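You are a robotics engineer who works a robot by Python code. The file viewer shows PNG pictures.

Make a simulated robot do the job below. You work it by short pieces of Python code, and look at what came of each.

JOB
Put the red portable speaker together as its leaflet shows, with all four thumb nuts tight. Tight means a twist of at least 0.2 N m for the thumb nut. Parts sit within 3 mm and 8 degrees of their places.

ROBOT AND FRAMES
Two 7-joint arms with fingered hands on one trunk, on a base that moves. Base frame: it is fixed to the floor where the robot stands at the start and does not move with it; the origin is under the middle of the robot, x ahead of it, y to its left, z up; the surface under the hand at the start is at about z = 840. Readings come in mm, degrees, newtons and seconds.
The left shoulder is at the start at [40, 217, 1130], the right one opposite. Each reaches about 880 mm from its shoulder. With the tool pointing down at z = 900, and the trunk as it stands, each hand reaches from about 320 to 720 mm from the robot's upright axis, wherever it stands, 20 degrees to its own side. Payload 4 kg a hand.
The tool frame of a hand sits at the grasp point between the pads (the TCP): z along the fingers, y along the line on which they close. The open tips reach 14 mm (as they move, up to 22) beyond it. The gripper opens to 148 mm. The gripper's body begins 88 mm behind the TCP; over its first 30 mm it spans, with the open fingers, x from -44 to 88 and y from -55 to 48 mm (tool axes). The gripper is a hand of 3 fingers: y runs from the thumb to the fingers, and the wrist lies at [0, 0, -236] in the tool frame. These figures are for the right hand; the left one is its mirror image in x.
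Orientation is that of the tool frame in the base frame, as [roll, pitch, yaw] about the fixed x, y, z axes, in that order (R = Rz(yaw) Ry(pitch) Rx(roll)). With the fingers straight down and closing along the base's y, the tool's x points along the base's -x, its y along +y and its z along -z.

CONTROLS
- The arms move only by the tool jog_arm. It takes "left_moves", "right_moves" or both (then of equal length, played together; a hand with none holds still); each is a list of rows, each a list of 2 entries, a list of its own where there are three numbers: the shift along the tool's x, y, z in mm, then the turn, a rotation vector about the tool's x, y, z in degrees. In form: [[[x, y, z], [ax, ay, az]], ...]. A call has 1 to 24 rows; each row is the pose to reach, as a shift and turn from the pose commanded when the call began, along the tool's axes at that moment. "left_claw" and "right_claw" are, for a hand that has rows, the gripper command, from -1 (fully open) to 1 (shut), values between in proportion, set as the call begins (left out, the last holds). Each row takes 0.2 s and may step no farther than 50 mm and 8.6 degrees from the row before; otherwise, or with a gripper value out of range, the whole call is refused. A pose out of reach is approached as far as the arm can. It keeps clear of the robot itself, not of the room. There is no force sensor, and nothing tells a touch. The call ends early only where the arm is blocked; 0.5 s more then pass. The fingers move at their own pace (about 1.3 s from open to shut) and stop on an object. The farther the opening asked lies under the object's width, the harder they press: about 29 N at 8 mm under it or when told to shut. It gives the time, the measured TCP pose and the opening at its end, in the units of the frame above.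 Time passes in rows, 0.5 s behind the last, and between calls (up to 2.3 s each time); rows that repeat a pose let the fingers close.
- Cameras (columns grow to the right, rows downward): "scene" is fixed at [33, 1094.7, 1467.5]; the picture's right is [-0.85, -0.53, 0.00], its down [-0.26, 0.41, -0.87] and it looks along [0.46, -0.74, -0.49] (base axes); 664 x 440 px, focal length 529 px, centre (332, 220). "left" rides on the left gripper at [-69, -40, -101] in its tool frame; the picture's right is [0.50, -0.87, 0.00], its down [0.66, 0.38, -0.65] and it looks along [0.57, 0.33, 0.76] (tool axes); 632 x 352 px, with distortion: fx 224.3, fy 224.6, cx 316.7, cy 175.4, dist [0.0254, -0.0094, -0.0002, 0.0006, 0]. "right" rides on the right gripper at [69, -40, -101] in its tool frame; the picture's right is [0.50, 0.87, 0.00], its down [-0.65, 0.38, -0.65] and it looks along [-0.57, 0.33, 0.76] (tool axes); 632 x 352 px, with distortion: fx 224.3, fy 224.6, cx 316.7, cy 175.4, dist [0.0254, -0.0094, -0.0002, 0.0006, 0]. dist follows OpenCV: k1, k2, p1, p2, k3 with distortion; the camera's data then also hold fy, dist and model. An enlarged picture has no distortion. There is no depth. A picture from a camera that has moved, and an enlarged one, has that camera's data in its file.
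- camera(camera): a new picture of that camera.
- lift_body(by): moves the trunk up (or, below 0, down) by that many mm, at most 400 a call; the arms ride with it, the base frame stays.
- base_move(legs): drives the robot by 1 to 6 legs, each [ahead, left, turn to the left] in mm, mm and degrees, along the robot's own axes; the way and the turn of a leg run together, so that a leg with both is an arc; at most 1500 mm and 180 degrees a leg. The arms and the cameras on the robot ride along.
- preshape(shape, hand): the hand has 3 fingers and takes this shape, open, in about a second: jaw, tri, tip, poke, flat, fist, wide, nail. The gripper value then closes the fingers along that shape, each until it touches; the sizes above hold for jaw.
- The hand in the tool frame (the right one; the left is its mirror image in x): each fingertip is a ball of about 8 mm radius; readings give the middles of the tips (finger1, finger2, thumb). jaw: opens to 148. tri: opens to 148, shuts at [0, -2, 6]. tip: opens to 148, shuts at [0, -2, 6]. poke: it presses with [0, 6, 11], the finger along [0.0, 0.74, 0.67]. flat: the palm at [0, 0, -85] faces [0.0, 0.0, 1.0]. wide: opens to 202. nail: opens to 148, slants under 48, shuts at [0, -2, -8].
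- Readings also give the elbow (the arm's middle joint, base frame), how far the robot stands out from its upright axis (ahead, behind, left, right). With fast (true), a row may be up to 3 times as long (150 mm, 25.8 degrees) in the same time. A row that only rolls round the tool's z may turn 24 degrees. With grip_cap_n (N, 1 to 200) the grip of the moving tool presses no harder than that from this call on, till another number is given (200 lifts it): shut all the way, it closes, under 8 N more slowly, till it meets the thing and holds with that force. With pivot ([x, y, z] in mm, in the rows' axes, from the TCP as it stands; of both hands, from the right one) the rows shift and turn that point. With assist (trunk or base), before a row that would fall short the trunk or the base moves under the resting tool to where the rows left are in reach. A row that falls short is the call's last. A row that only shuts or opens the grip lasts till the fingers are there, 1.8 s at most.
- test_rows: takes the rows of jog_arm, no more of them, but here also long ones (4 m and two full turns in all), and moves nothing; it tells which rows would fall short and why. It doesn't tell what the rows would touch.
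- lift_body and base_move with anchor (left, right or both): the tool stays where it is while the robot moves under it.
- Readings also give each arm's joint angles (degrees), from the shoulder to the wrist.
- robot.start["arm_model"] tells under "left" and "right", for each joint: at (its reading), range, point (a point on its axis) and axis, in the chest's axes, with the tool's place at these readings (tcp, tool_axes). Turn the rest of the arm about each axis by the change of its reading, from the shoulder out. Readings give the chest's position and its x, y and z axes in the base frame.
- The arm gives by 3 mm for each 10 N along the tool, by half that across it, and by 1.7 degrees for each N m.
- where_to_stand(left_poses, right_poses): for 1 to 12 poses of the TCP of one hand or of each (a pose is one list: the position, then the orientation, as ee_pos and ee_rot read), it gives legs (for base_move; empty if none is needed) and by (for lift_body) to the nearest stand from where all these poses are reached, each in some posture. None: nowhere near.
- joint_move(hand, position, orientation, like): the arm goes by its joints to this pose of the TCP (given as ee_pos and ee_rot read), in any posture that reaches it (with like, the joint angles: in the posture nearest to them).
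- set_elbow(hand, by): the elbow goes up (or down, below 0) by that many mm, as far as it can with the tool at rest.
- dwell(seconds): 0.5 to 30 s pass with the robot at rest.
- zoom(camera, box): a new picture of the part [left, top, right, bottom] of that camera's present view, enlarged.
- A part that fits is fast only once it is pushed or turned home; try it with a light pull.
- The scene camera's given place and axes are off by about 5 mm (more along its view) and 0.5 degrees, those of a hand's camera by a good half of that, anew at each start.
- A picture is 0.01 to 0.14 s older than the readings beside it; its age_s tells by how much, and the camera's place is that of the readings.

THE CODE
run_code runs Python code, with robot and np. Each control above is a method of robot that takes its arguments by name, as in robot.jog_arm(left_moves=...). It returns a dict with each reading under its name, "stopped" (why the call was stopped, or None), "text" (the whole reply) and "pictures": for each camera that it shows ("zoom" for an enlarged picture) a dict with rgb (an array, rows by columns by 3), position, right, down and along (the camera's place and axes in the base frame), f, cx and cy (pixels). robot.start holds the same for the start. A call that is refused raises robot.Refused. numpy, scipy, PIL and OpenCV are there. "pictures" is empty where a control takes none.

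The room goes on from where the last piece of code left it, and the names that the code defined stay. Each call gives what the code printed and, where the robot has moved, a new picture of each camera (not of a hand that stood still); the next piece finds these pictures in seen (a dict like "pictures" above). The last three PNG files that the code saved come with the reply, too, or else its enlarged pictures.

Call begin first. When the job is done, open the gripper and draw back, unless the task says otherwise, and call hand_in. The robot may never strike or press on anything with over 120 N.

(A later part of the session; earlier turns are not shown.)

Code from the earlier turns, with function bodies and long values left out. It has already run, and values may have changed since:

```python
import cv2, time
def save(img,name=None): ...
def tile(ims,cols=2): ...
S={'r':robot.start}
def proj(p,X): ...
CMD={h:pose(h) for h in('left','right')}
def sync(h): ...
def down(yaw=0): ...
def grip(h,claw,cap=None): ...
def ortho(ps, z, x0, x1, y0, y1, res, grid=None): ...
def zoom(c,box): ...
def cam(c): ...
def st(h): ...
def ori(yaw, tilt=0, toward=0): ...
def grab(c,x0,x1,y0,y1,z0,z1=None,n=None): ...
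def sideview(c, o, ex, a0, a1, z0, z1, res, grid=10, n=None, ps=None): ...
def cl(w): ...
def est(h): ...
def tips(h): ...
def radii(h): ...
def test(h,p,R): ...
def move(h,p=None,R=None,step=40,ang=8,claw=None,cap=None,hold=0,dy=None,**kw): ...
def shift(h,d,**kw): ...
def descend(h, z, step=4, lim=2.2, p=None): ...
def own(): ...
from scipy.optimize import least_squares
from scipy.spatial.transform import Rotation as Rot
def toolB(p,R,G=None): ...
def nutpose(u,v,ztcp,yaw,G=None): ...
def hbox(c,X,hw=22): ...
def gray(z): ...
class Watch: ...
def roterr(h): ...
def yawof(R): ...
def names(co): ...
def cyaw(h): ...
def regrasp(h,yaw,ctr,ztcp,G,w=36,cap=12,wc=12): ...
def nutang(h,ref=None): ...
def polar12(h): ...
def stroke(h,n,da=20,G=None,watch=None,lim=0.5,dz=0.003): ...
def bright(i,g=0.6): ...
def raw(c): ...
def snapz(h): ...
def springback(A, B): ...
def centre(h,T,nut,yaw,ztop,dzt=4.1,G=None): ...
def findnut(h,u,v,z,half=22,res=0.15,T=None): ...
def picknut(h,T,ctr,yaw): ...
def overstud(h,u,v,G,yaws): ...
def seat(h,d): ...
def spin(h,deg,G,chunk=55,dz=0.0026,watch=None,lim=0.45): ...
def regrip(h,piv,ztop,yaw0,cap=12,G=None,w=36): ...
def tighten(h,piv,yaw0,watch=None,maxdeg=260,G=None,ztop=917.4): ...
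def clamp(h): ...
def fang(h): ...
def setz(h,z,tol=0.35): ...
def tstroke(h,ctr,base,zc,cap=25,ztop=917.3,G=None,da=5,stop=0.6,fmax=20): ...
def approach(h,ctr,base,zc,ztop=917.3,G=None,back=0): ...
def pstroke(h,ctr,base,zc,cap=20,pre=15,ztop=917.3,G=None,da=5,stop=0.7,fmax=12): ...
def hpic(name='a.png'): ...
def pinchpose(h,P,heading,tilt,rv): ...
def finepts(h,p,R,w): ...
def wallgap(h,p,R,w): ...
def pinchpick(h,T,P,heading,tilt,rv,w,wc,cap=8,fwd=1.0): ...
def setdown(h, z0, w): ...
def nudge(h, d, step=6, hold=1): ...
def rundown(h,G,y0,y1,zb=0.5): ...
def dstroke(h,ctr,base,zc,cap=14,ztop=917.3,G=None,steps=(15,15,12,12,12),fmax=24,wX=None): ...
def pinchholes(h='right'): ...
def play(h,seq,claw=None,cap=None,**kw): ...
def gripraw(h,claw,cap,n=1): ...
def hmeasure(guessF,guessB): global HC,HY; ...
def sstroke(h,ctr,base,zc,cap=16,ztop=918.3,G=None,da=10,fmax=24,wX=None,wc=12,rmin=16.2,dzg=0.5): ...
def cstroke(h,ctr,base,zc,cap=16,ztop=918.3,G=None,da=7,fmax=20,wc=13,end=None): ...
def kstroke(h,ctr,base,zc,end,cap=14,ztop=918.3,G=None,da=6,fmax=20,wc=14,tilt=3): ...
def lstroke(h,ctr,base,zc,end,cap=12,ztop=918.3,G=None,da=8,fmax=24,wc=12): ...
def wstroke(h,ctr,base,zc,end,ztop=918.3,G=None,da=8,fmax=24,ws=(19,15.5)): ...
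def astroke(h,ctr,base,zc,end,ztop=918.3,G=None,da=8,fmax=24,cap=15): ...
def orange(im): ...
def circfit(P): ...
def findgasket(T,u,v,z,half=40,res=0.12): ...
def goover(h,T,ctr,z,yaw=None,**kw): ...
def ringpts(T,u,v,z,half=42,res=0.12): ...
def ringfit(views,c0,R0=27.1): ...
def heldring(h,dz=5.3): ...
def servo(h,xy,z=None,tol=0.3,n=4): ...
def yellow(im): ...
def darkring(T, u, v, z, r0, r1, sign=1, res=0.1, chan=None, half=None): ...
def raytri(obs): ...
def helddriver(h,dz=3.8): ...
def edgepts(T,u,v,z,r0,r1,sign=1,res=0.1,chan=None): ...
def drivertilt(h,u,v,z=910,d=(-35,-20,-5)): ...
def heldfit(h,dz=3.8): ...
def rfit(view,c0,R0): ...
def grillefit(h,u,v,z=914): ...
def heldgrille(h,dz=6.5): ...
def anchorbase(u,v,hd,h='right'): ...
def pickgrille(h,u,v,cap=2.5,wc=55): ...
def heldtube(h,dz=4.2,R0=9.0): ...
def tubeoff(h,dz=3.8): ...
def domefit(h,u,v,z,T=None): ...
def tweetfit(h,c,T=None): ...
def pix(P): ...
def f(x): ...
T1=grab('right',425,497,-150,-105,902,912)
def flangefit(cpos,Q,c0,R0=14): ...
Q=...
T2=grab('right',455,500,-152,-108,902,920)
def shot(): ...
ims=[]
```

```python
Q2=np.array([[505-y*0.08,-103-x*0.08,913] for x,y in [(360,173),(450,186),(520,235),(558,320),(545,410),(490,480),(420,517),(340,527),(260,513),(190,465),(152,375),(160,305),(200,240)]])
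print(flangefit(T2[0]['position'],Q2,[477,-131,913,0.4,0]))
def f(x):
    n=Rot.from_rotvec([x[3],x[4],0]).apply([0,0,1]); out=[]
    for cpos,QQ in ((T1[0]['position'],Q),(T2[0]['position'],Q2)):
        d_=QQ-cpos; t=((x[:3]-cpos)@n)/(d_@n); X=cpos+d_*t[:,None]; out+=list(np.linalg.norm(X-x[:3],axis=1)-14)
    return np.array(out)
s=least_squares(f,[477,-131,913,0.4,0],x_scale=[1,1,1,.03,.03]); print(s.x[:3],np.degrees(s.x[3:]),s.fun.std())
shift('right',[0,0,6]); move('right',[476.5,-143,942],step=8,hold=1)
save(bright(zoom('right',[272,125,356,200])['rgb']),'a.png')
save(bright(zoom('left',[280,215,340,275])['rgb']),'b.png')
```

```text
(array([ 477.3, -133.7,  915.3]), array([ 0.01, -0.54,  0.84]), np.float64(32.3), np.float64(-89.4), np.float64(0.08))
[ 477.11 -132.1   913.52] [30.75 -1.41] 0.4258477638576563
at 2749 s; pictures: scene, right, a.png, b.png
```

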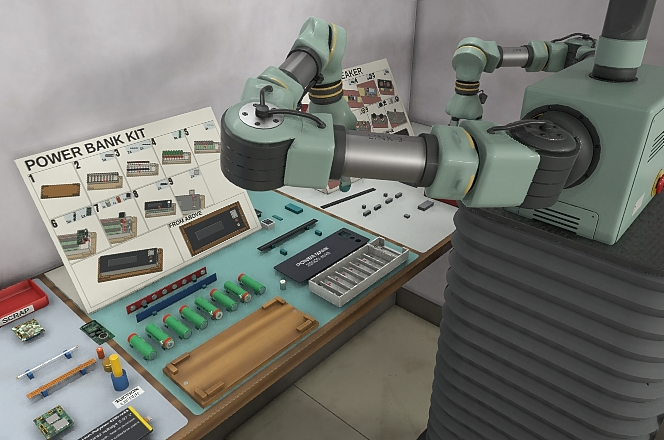

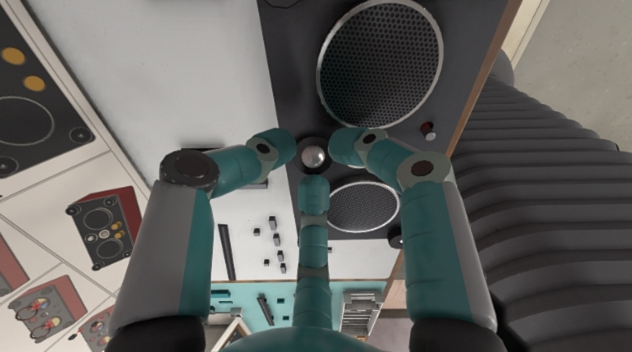

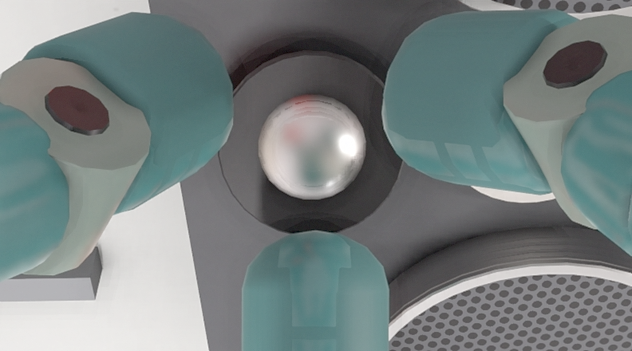

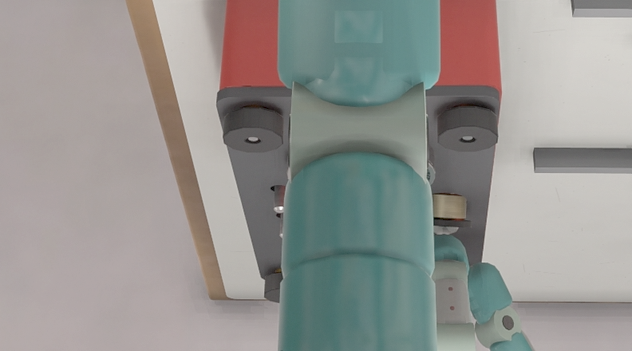

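```python
print(servo('right',[476.9,-147.5],938.5,n=3))
descend('right',CMD['right'][0][2]-6,step=1,lim=1.7); print(est('right')[0].round(1),CMD['right'][0].round(1),tips('right')[1].round(1).tolist())
ims=[shot()]
for k in range(3):
    shift('right',[0,2.3,0],step=1.2); print(est('right')[0].round(1),CMD['right'][0].round(1),tips('right')[1].round(1).tolist()); ims.append(shot())
save(tile(ims,2),'a.png')
```

```text
[ 476.92 -146.83  939.15]
descended [(936.9, 0.2), (935.9, -1.4), (934.9, -0.5), (933.9, -0.6), (932.9, -1.6), (931.9, -0.7)]
[ 476.  -147.5  932.5] [ 475.6 -148.5  931.9] [476.8, -128.0, 926.9]
[ 477.5 -145.1  932.6] [ 475.6 -146.2  931.9] [477.4, -126.1, 927.3]
[ 476.1 -143.9  933.1] [ 475.6 -143.9  931.9] [477.4, -124.9, 928.3]
[ 475.  -140.   931.8] [ 475.6 -141.6  931.9] [475.1, -116.6, 925.5]
at 2755 s; pictures: scene, right, a.png
```

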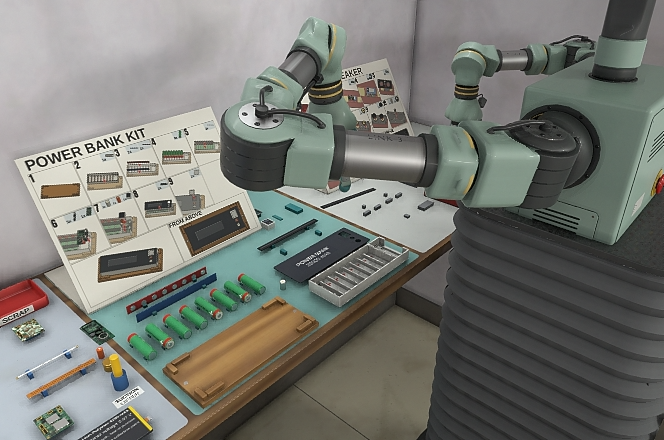

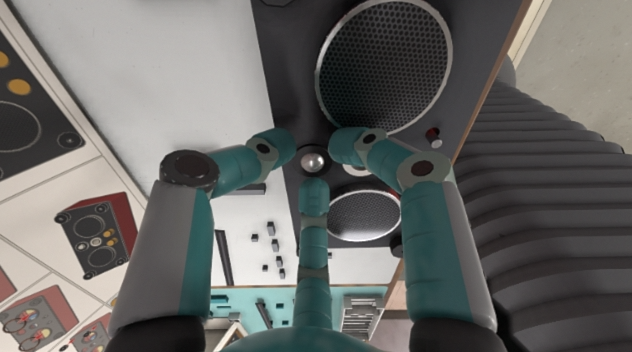

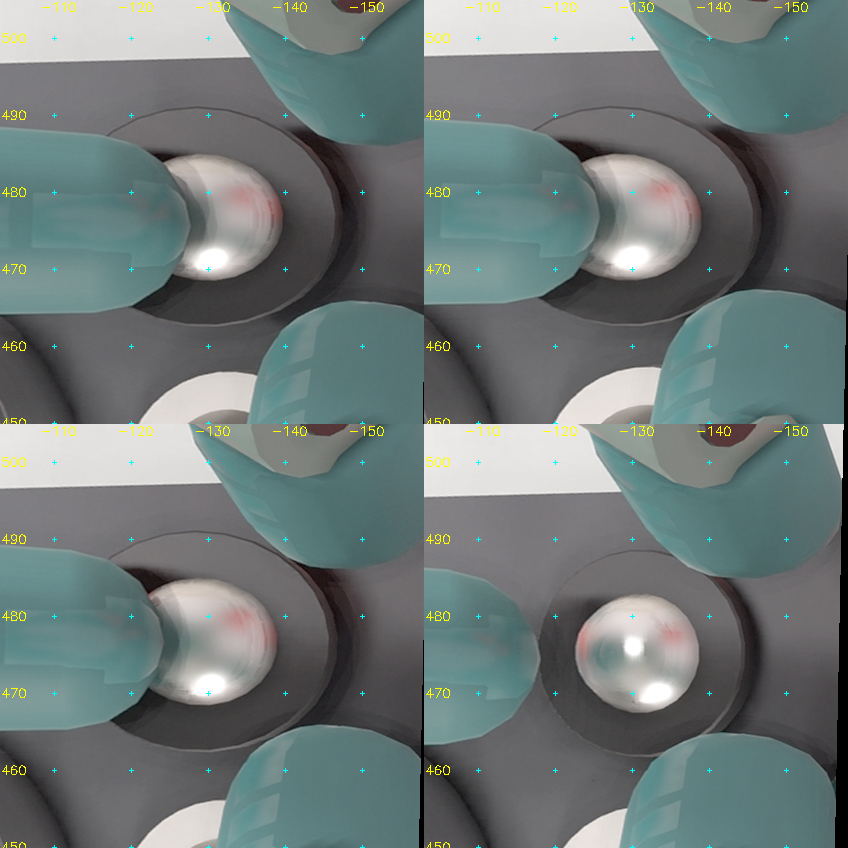

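```python
shift('right',[0,0,6]); move('right',[477,-127.6,934],down(31),step=10,claw=cl(4),cap=8,hold=2)
print(servo('right',[477,-127.6],929,n=2))
ok=descend('right',CMD['right'][0][2]-10,step=2,lim=3.5); print(est('right')[0].round(1),radii('right'))
shift('right',[0,0,22],step=10,claw=cl(50),hold=3)
T1=grab('right',425,497,-150,-105,902,912)
print(domefit('right',477,-127.6,907.8,T1)[:4], rfit(edgepts(T1,441.2,-128.6,907.5,7,12,1),[441.2,-128.6,907.5],9.0))
save(bright(ortho(T1,907.8,420,500,-168,-88,0.1,grid=10)),'a.png')
```

```text
[ 477.56 -127.58  927.7 ]
WARN err [0.92 0.66 5.25]
contact [(925.2, 0.9), (923.2, 0.9), (921.2, 2.9), (919.2, 4.7)] [ 1.13 -0.23  4.72] [-0.1   0.09 -0.04]
[ 478.7 -127.8  924.4] [10.7  9.2  9.8]
(array([ 476.04, -127.88]), array([-1.26, -0.41]), 47, np.float64(1.22)) (array([ 441.02, -128.87,  908.22]), array([-0.3, -0.2]), np.float64(0.01))
at 2762 s; pictures: scene, right, a.png
```

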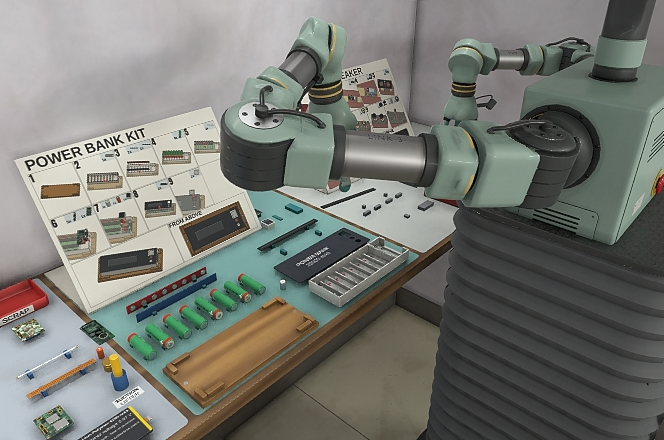

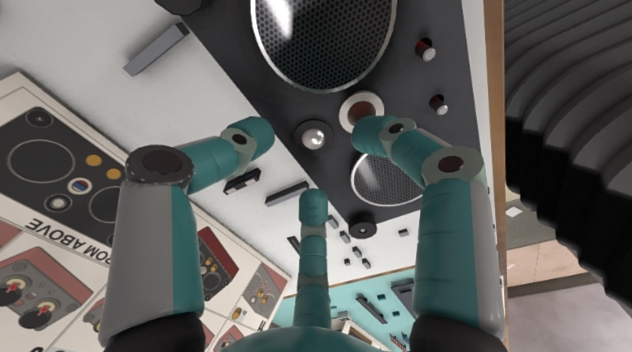

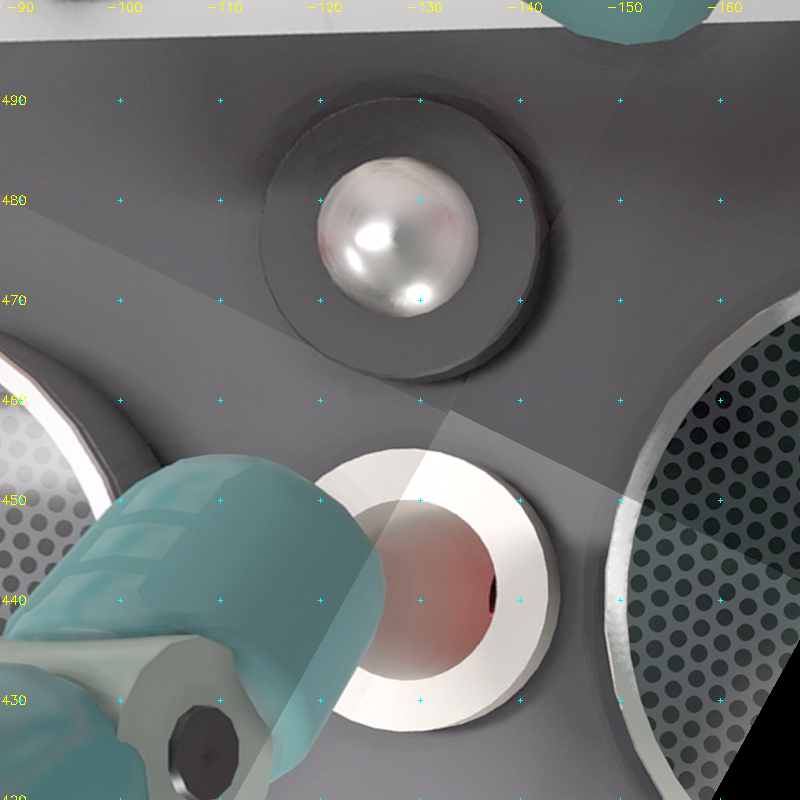

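```python
move('right',[520,-200,970],down(10),step=30,claw=cl(32),cap=5)
print(test('right',[645.5,-306,856],down(-5))[:250])
move('right',[610,-300,930],down(-5),step=30,hold=1); sync('right'); st('right')
Ta=grab('right',628,664,-325,-288,839,855)
save(bright(ortho(Ta,853,620,670,-331,-281,0.08,grid=10)),'a.png')
```

```text
every row is in reach
right fingertips at the last pose, as now bent (base frame): [[568.0, -398.0, 853.0], [602.0, -408.0, 852.0], [577.0, -436.0, 852.0]]
right pos [ 608.35 -300.63  929.7 ] yaw -5.2 err [0. 0. 0.] [0. 0. 0.] open 31.0 j [85.0, 52.3, -82.9, 58.9, -130.6, 111.0, 65.7] elb [ 330. -298. 1165.]
at 2765 s; pictures: scene, right, a.png
```

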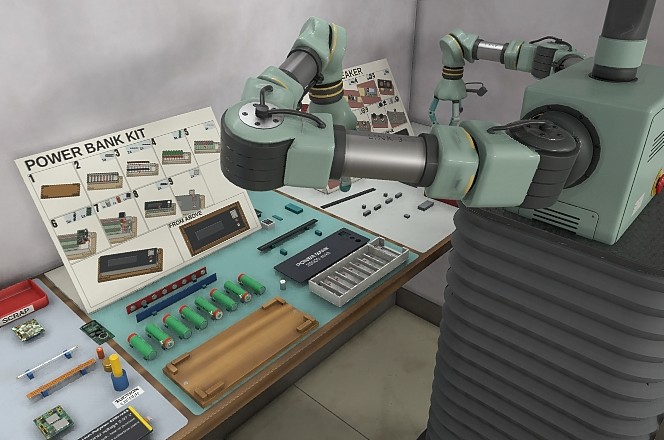

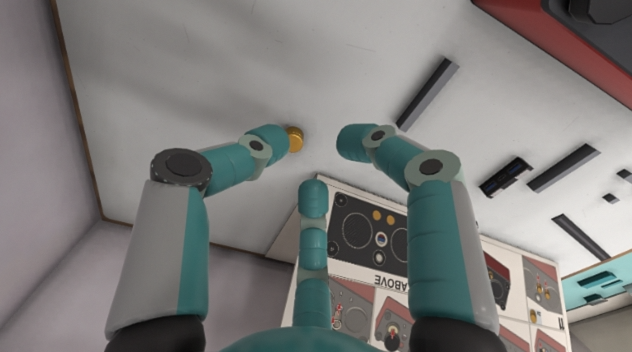

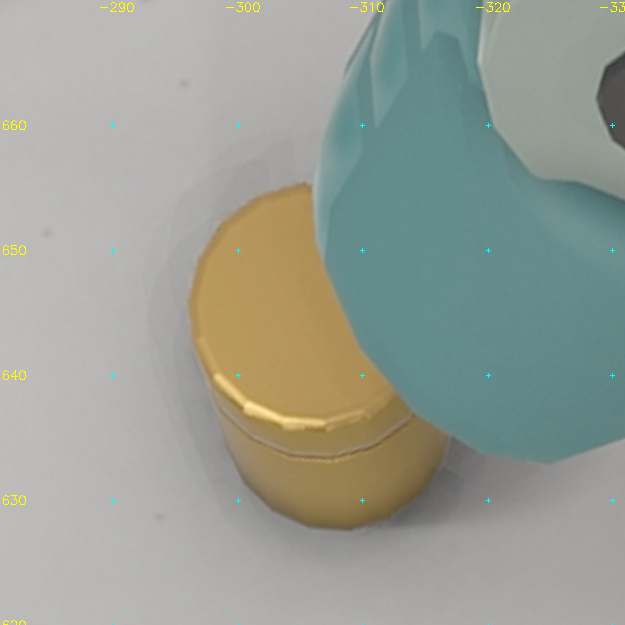

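```python
def gold(im):
    f=im.astype(np.float32); return (f[...,0]-f[...,2])/(f[...,0]+f[...,2]+10)*200
def knobfit(h,u,v,z,T=None,R0=9.8):
    # far half of the top edge against the background
    T=T or grab(h,u-14,u+14,v-14,v+14,z-14,z+1)
    e=edgepts(T,u,v,z,7,13,-1,chan=gold); Q=e[1]; dv=np.array([u,v])-e[0][:2]; dv/=np.linalg.norm(dv)
    m=(Q[:,:2]-[u,v])@dv>1.0
    s=least_squares(lambda x:np.linalg.norm(Q[m,:2]-x,axis=1)-R0,[u,v],loss='cauchy',f_scale=0.2)
    return s.x.round(2),(s.x-T[0]['tool'][0][:2]).round(2),int(m.sum()),round(s.cost,2),T
move('right',[645.5,-306,878],step=15,hold=1); st('right')
o=knobfit('right',645.7,-305.9,852.7); print(o[:4])
print(servo('right',o[0],856.0,n=4))
z0=bright(zoom('right',[267,115,363,190])['rgb'])
grip('right',cl(10),cap=5); move('right',hold=3)
p0=est('right')[0]; print(p0.round(1), radii('right'),S['r']['right_opening'])
shift('right',[-3,0,14],step=4,hold=1)
dzk=p0[2]-852.7; p=est('right')[0]; print(dzk,knobfit('right',p[0],p[1],p[2]-dzk)[:4],radii('right'))
z1=bright(zoom('right',[267,115,363,190])['rgb'])
save(tile([z0,z1],2),'a.png')
```

```text
right pos [ 646.61 -305.15  879.  ] yaw -5.1 err [1.11 0.85 1.  ] [-0.09  0.11  0.1 ] open 31.0 j [81.1, 41.4, -82.0, 36.2, -128.4, 103.8, 57.3] elb [ 372. -247. 1142.]
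(array([ 646.27, -305.86]), array([-0.84, -0.05]), 43, np.float64(0.12))
[ 646.77 -305.72  855.69]
[ 647.  -305.6  855.4] [15.8 16.6 15.5] 21.5
2.7289803027374546 (array([ 644.28, -304.11]), array([1.55, 1.06]), 16, np.float64(0.16)) [15.7 15.2 15.5]
at 2774 s; pictures: scene, right, a.png
```

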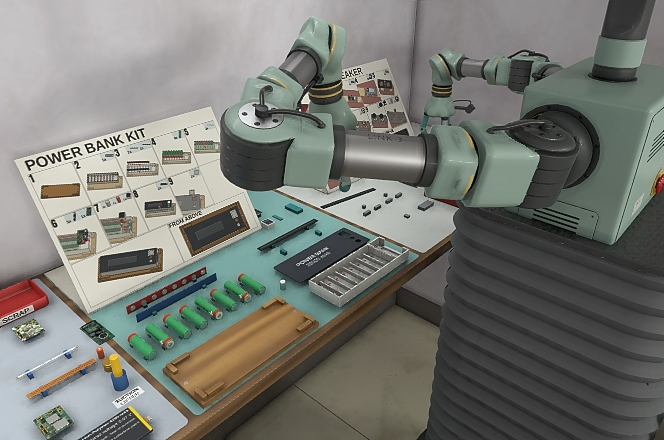

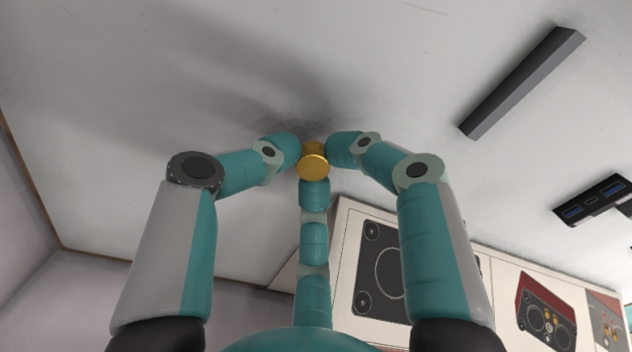

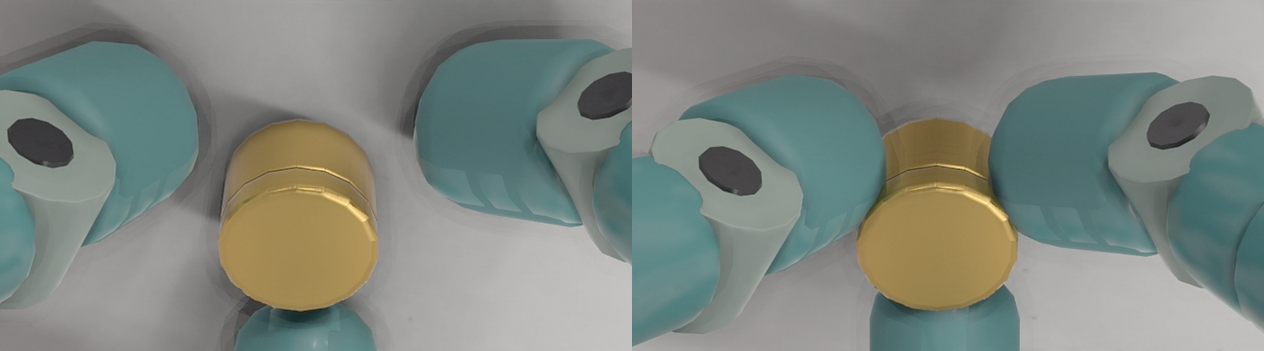

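```python
move('right',[620,-295,950],step=20)
move('right',[412,-139,948],down(-7),step=28,hold=1); sync('right'); move('right',hold=1); st('right')
def knobview(h,dz,name=None):
    p=est(h)[0]; T=grab(h,p[0]-13,p[0]+13,p[1]-13,p[1]+13,p[2]-dz-14,p[2]-dz+1); p=T[0]['tool'][0]; out=[]
    for z in (p[2]-dz+0.3,p[2]-dz-13.7):
        im=bright(ortho(T,z,p[0]-16,p[0]+16,p[1]-16,p[1]+16,0.055)).copy(); c=int(round(16/0.055))
        cv2.circle(im,(c,c),int(10/0.055),(255,0,255),1); cv2.drawMarker(im,(c,c),(255,0,255),cv2.MARKER_CROSS,10,1); out.append(im)
    return tile(out,2)
save(knobview('right',dzk),'b.png')
T1=grab('right',388,410,-158,-100,903,918)
save(tile([bright(ortho(T1,916.8,380,416,-162,-98,0.1,grid=5)),bright(ortho(T1,905.3,380,416,-162,-98,0.1,grid=5))],1),'a.png'); print(T1[0]['position'])
```

```text
right pos [ 414.28 -139.28  947.9 ] yaw -6.6 err [-0.1  -0.02  0.1 ] [0.01 0.1  0.  ] open 21.3 j [78.5, 68.4, -75.0, 127.5, -130.7, 118.1, 115.5] elb [ 239. -359. 1159.]
[ 336.8  -169.64 1049.28]
at 2780 s; pictures: scene, right, b.png, a.png
```

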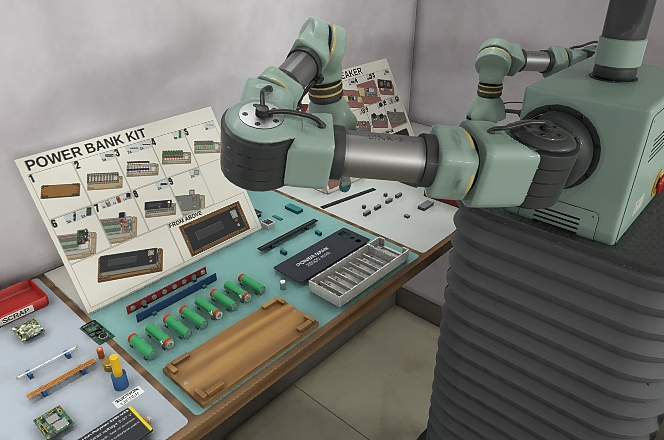

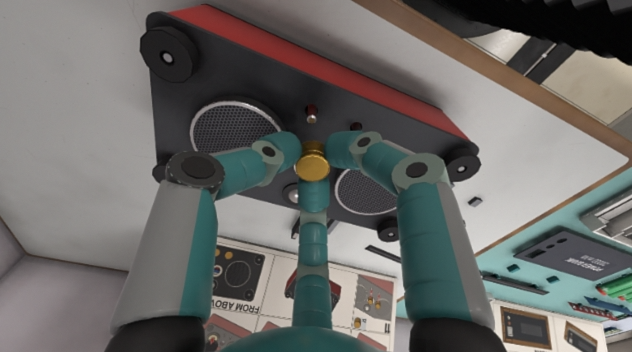

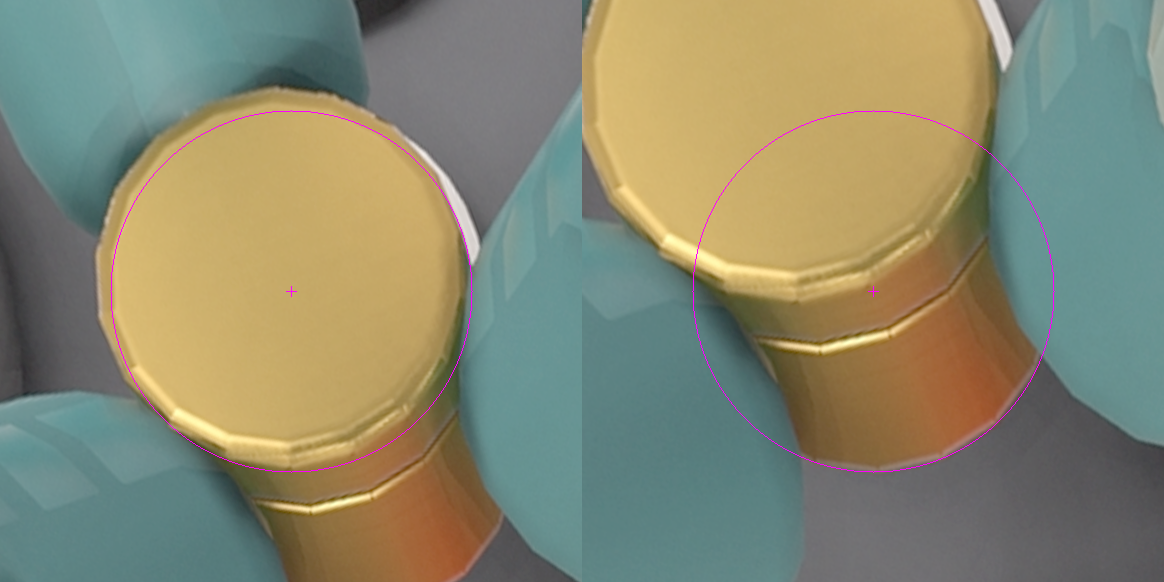

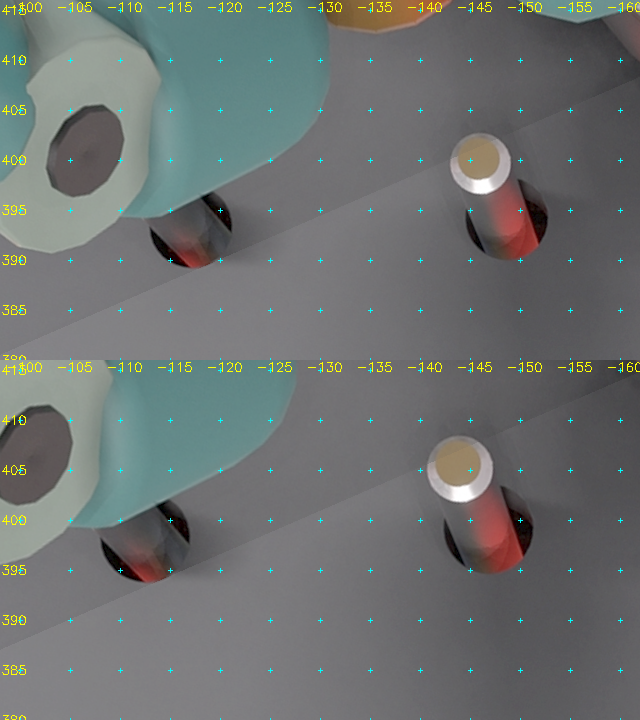

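```python
tg=np.array([400.0,-145.9])
print(servo('right',tg,941,n=2)); print(servo('right',tg,935.5,n=4)); st('right')
z0=bright(zoom('right',[272,110,358,185])['rgb'])
ok=descend('right',CMD['right'][0][2]-7.5,step=1.5,lim=2.3)
print(est('right')[0].round(1),radii('right'))
z1=bright(zoom('right',[272,110,358,185])['rgb'])
save(tile([z0,z1],2),'a.png')
```

```text
[ 398.77 -146.44  941.1 ]
[ 400.37 -145.4   935.31]
right pos [ 400.73 -144.81  936.2 ] yaw -6.6 err [1.04 2.34 2.59] [0.01 0.1  0.  ] open 22.0 j [75.8, 70.8, -74.9, 129.8, -131.1, 115.5, 116.7] elb [ 225. -364. 1152.]
WARN err [0.45 1.62 5.29]
contact [(932.1, 0.8), (930.6, -0.4), (929.1, 0.2), (927.6, 1.8), (926.1, 3.2)] [-1.11 -0.46  3.21] [ 0.02  0.01 -0.1 ]
[ 399.3 -145.9  931. ] [15.5 16.  16.1]
at 2786 s; pictures: scene, right, a.png
```

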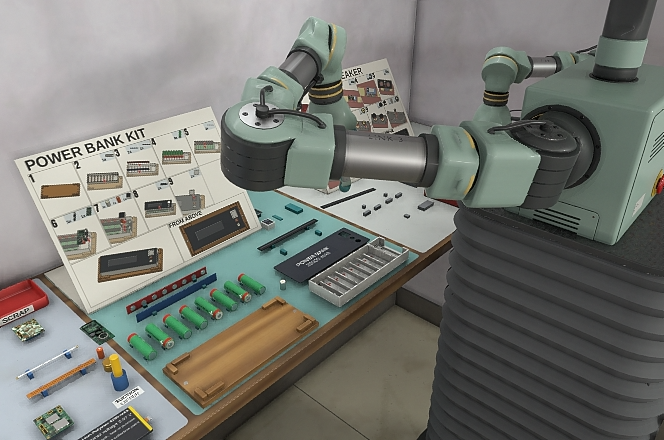

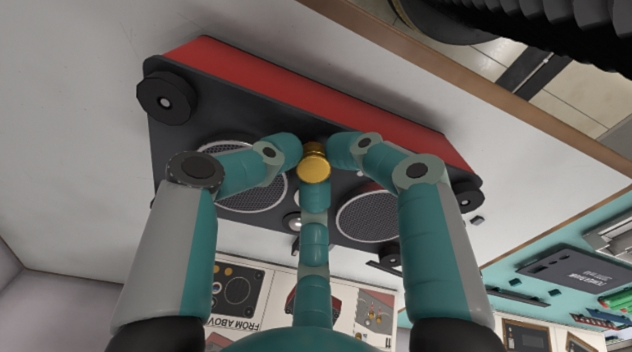

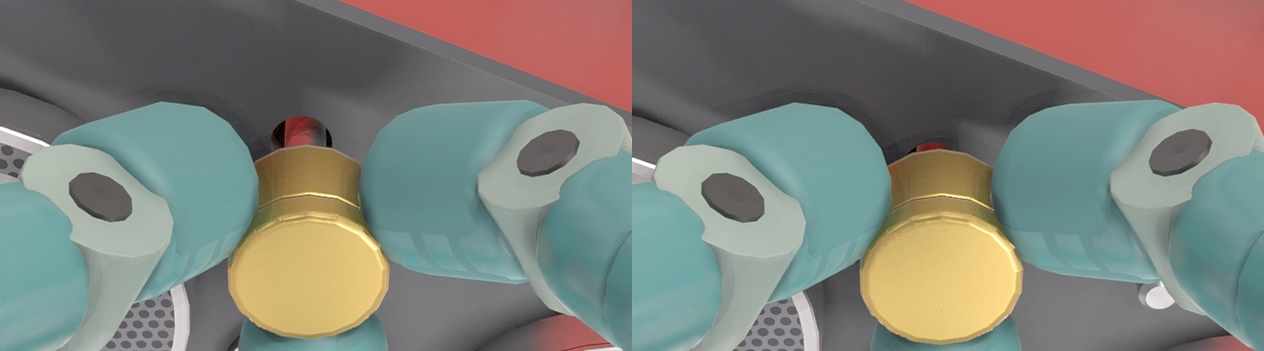

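```python
shift('right',[0,0,4.5]); shift('right',[0.9,-1.0,0],hold=1); print(est('right')[0].round(1),CMD['right'][0].round(1))
z0=bright(zoom('right',[287,125,343,165])['rgb'])
ok=descend('right',CMD['right'][0][2]-7.5,step=1.5,lim=2.6)
print(est('right')[0].round(1),CMD['right'][0].round(1),radii('right'))
z1=bright(zoom('right',[287,125,343,165])['rgb'])
save(tile([z0,z1],2),'a.png')
```

```text
[ 400.5 -146.7  932. ] [ 400.6 -148.1  930.6]
contact [(929.1, 1.1), (927.6, 2.0), (926.1, 2.4), (924.6, 2.7)] [-0.57 -0.41  2.72] [ 0.02 -0.08 -0.06]
[ 399.9 -147.1  928.7] [ 400.6 -148.1  924.6] [14.8 14.9 15.5]
at 2789 s; pictures: scene, a.png
```

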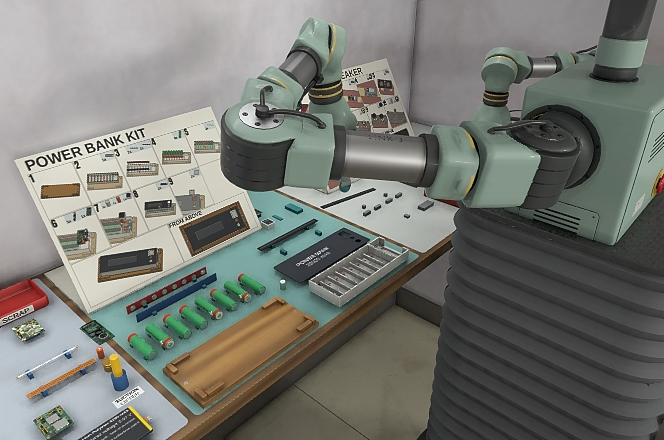

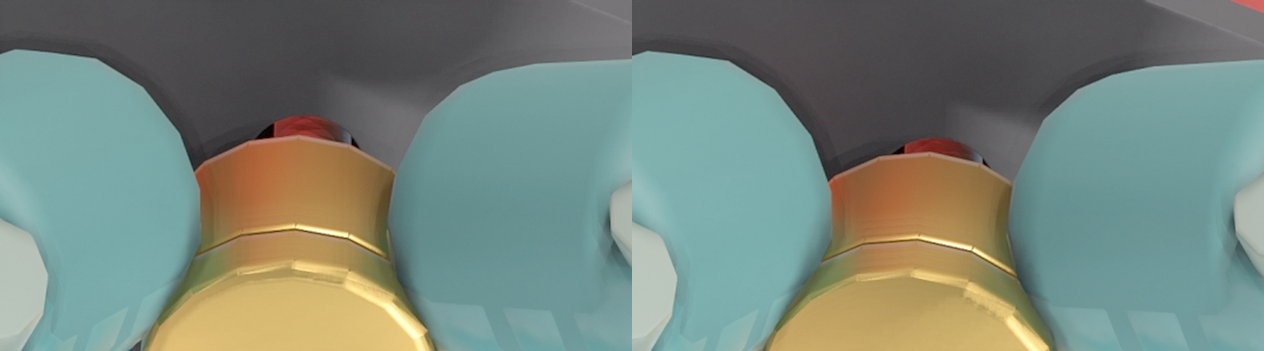

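```python
shift('right',[0,0,9],step=4); print(servo('right',[400.2,-146.0],934.5,n=3))
move('left',[450,250,1040],ori(110,25,-102),step=35,claw=-1)
move('left',[443,62,945],ori(108,42,-102),step=25,hold=1); st('left')
im=sideview('left',(400,-146),(-np.cos(np.radians(-12)),-np.sin(np.radians(-12))),-30,30,898,945,0.06,grid=5)
save(bright(im),'a.png')
```

```text
[ 400.23 -145.86  934.94]
left pos [442.61  61.7  944.5 ] yaw 101.1 err [-0.39 -0.3  -0.5 ] [ 0.03 -0.02 -0.12] open 147.4 j [67.9, 17.0, -73.0, 106.5, -116.4, 76.9, 78.6] elb [ 414.  482. 1061.]
at 2796 s; pictures: scene, right, left, a.png
```

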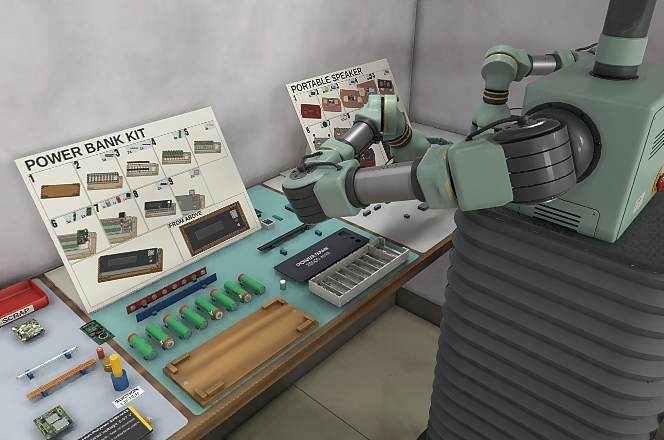

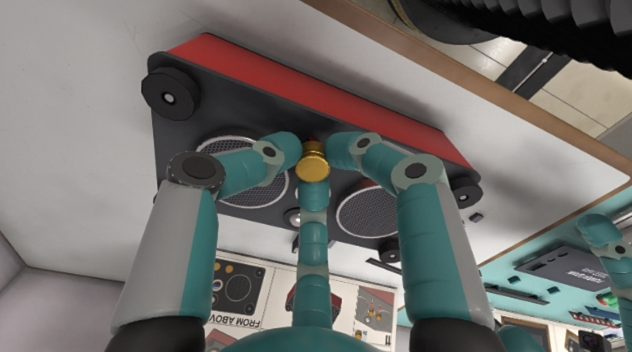

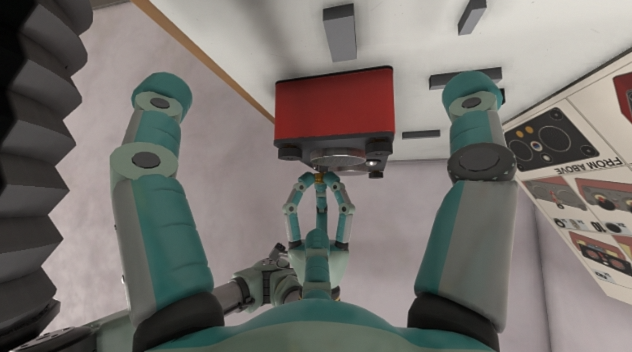

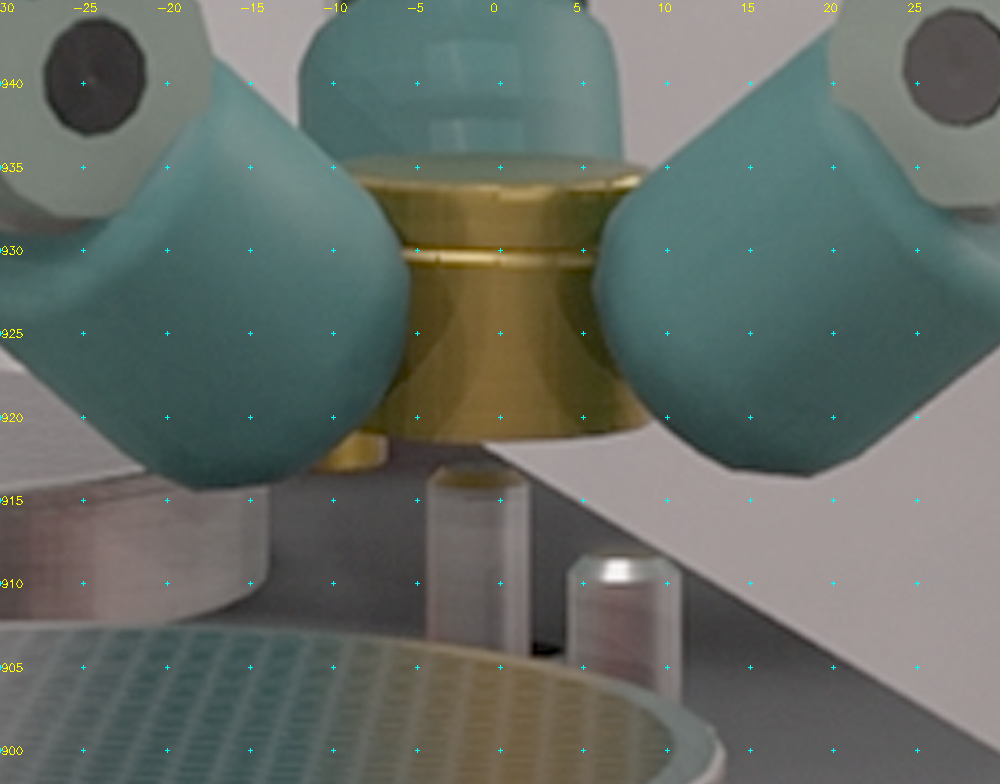

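```python
def twoviews(c,z0=905,z1=938):
    pl=cam('left')['position']; pr=cam('right')['position']; ims=[]; hs=[]
    for h,pc in (('left',pl),('right',pr)):
        dv=np.array(c)-pc[:2]; dv/=np.linalg.norm(dv); ex=(dv[1],-dv[0]); hs.append(round(np.degrees(np.arctan2(ex[1],ex[0]))))
        ims.append(bright(sideview(h,c,ex,-16,16,z0 if h=='left' else z0-17,z1 if h=='left' else z1,0.06,grid=4)))
    print('picture right = heading',hs); return tile(ims,2)
shift('right',[1.5,0.2,-1],hold=1); print(est('right')[0].round(1))
save(twoviews((400.5,-146)),'a.png')
```

```text
[ 401.6 -146.5  933. ]
picture right = heading [168, -68]
at 2797 s; pictures: scene, a.png
```

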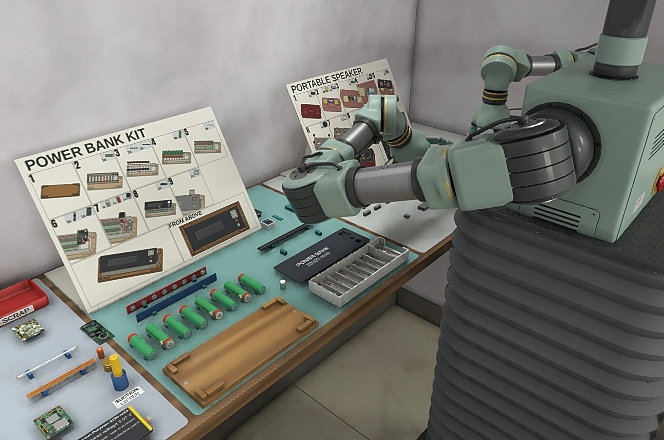

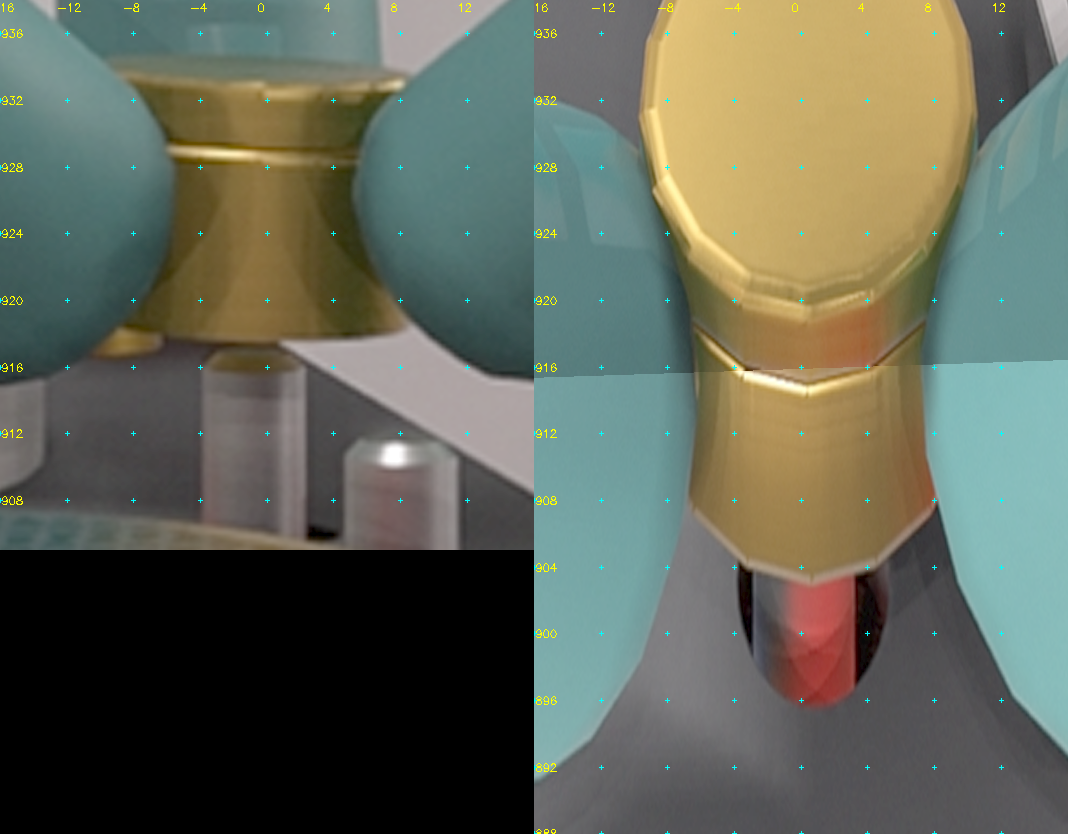

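```python
shift('right',[0.6,0.6,0],hold=1)
ok=descend('right',CMD['right'][0][2]-7.5,step=1.5,lim=2.6)
print(est('right')[0].round(1),CMD['right'][0].round(1),radii('right'))
save(twoviews((400.5,-146)),'a.png')
```

```text
WARN err [-2.12  0.19  5.35]
contact [(930.3, -0.4), (928.8, 0.8), (927.3, 0.9), (925.8, 2.2), (924.3, 3.2)] [-0.7   0.18  3.25] [ 0.03 -0.13  0.02]
[ 401.4 -145.3  928.9] [ 402.6 -145.7  924.3] [15.1 15.4 15.1]
picture right = heading [168, -69]
at 2800 s; pictures: scene, right, a.png
```

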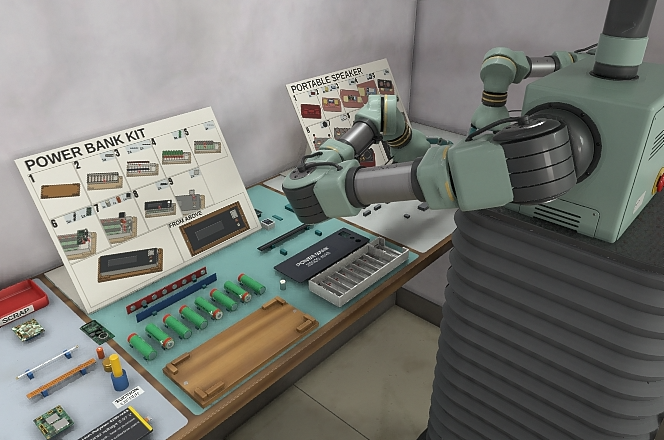

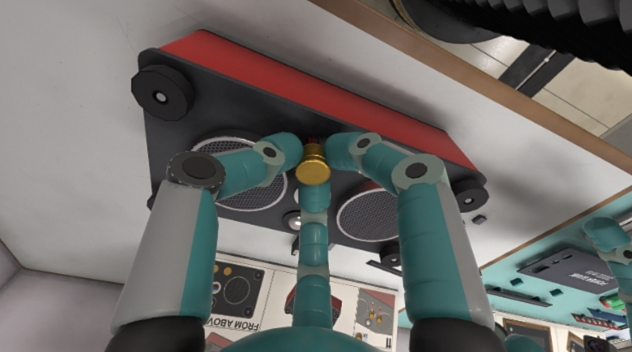

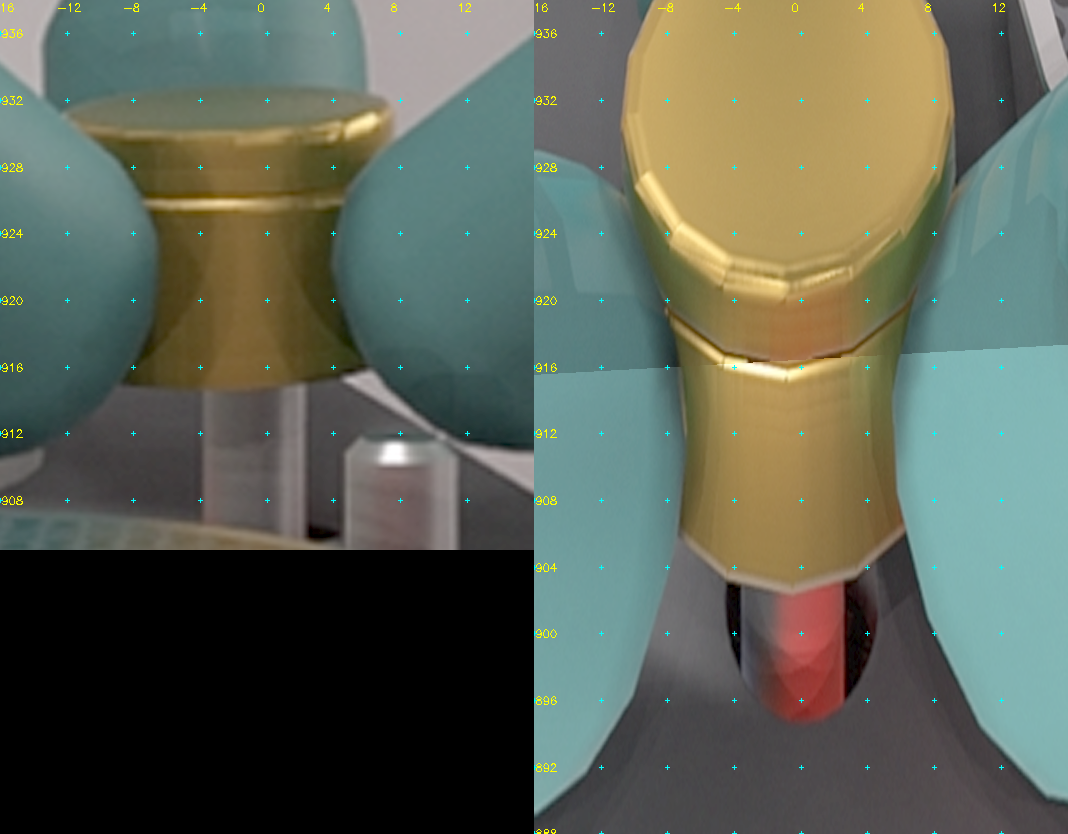

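```python
Rk=CMD['right'][1].copy()
shift('right',[0,0,12],step=4); move('right',[425,-130,985],step=20)
move('right',[440,-105,1000],ori(-6.6,35,85),step=15,hold=1); st('right')
p,R=est('right'); c=p+R@[0,0,12]; uv=proj(cam('left'),c[None])[0]; print(uv)
save(bright(zoom('left',[uv[0]-30,uv[1]-17,uv[0]+30,uv[1]+17])['rgb']),'a.png')
```

```text
right pos [ 440.46 -105.21 1001.2 ] yaw -7.3 err [ 0.46 -0.21  1.2 ] [ 0.42  0.04 -0.3 ] open 20.7 j [64.6, 76.7, -57.7, 115.4, -92.2, 89.6, 106.2] elb [ 184. -379. 1156.]
[342.39 224.23]
at 2804 s; pictures: scene, right, a.png
```

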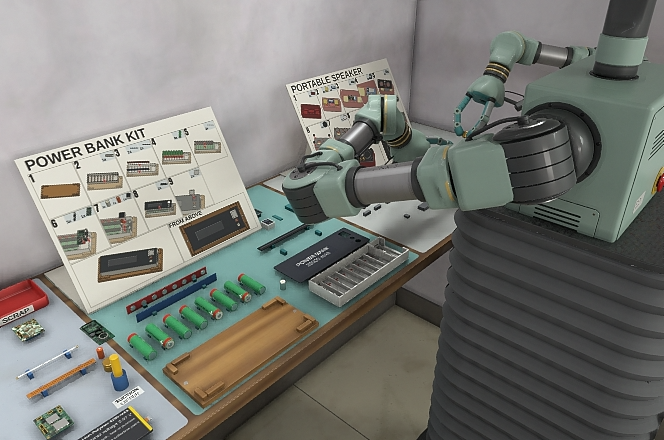

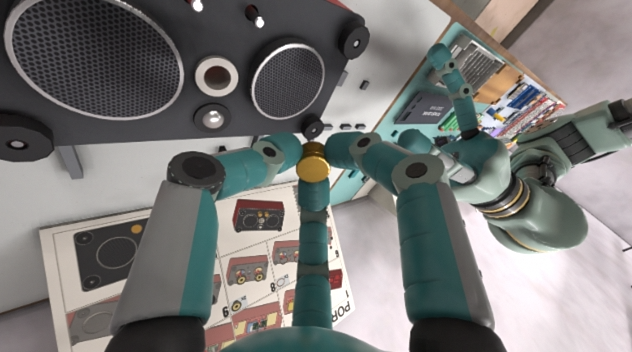

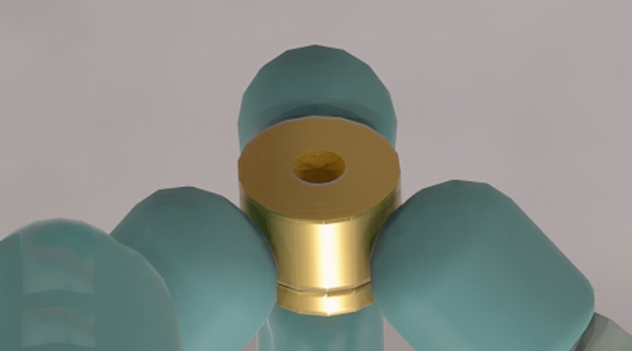

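```python
move('right',[425,-130,985],Rk,step=15)
move('right',[402,-145.7,945],step=15,claw=cl(8),cap=10,hold=2); sync('right')
print(servo('right',[401.0,-145.7],931.5,n=4),radii('right'))
save(twoviews((400.5,-146)),'a.png')
```

```text
[ 400.98 -145.84  931.85] [14.4 14.2 14.7]
picture right = heading [168, -69]
at 2811 s; pictures: scene, right, a.png
```

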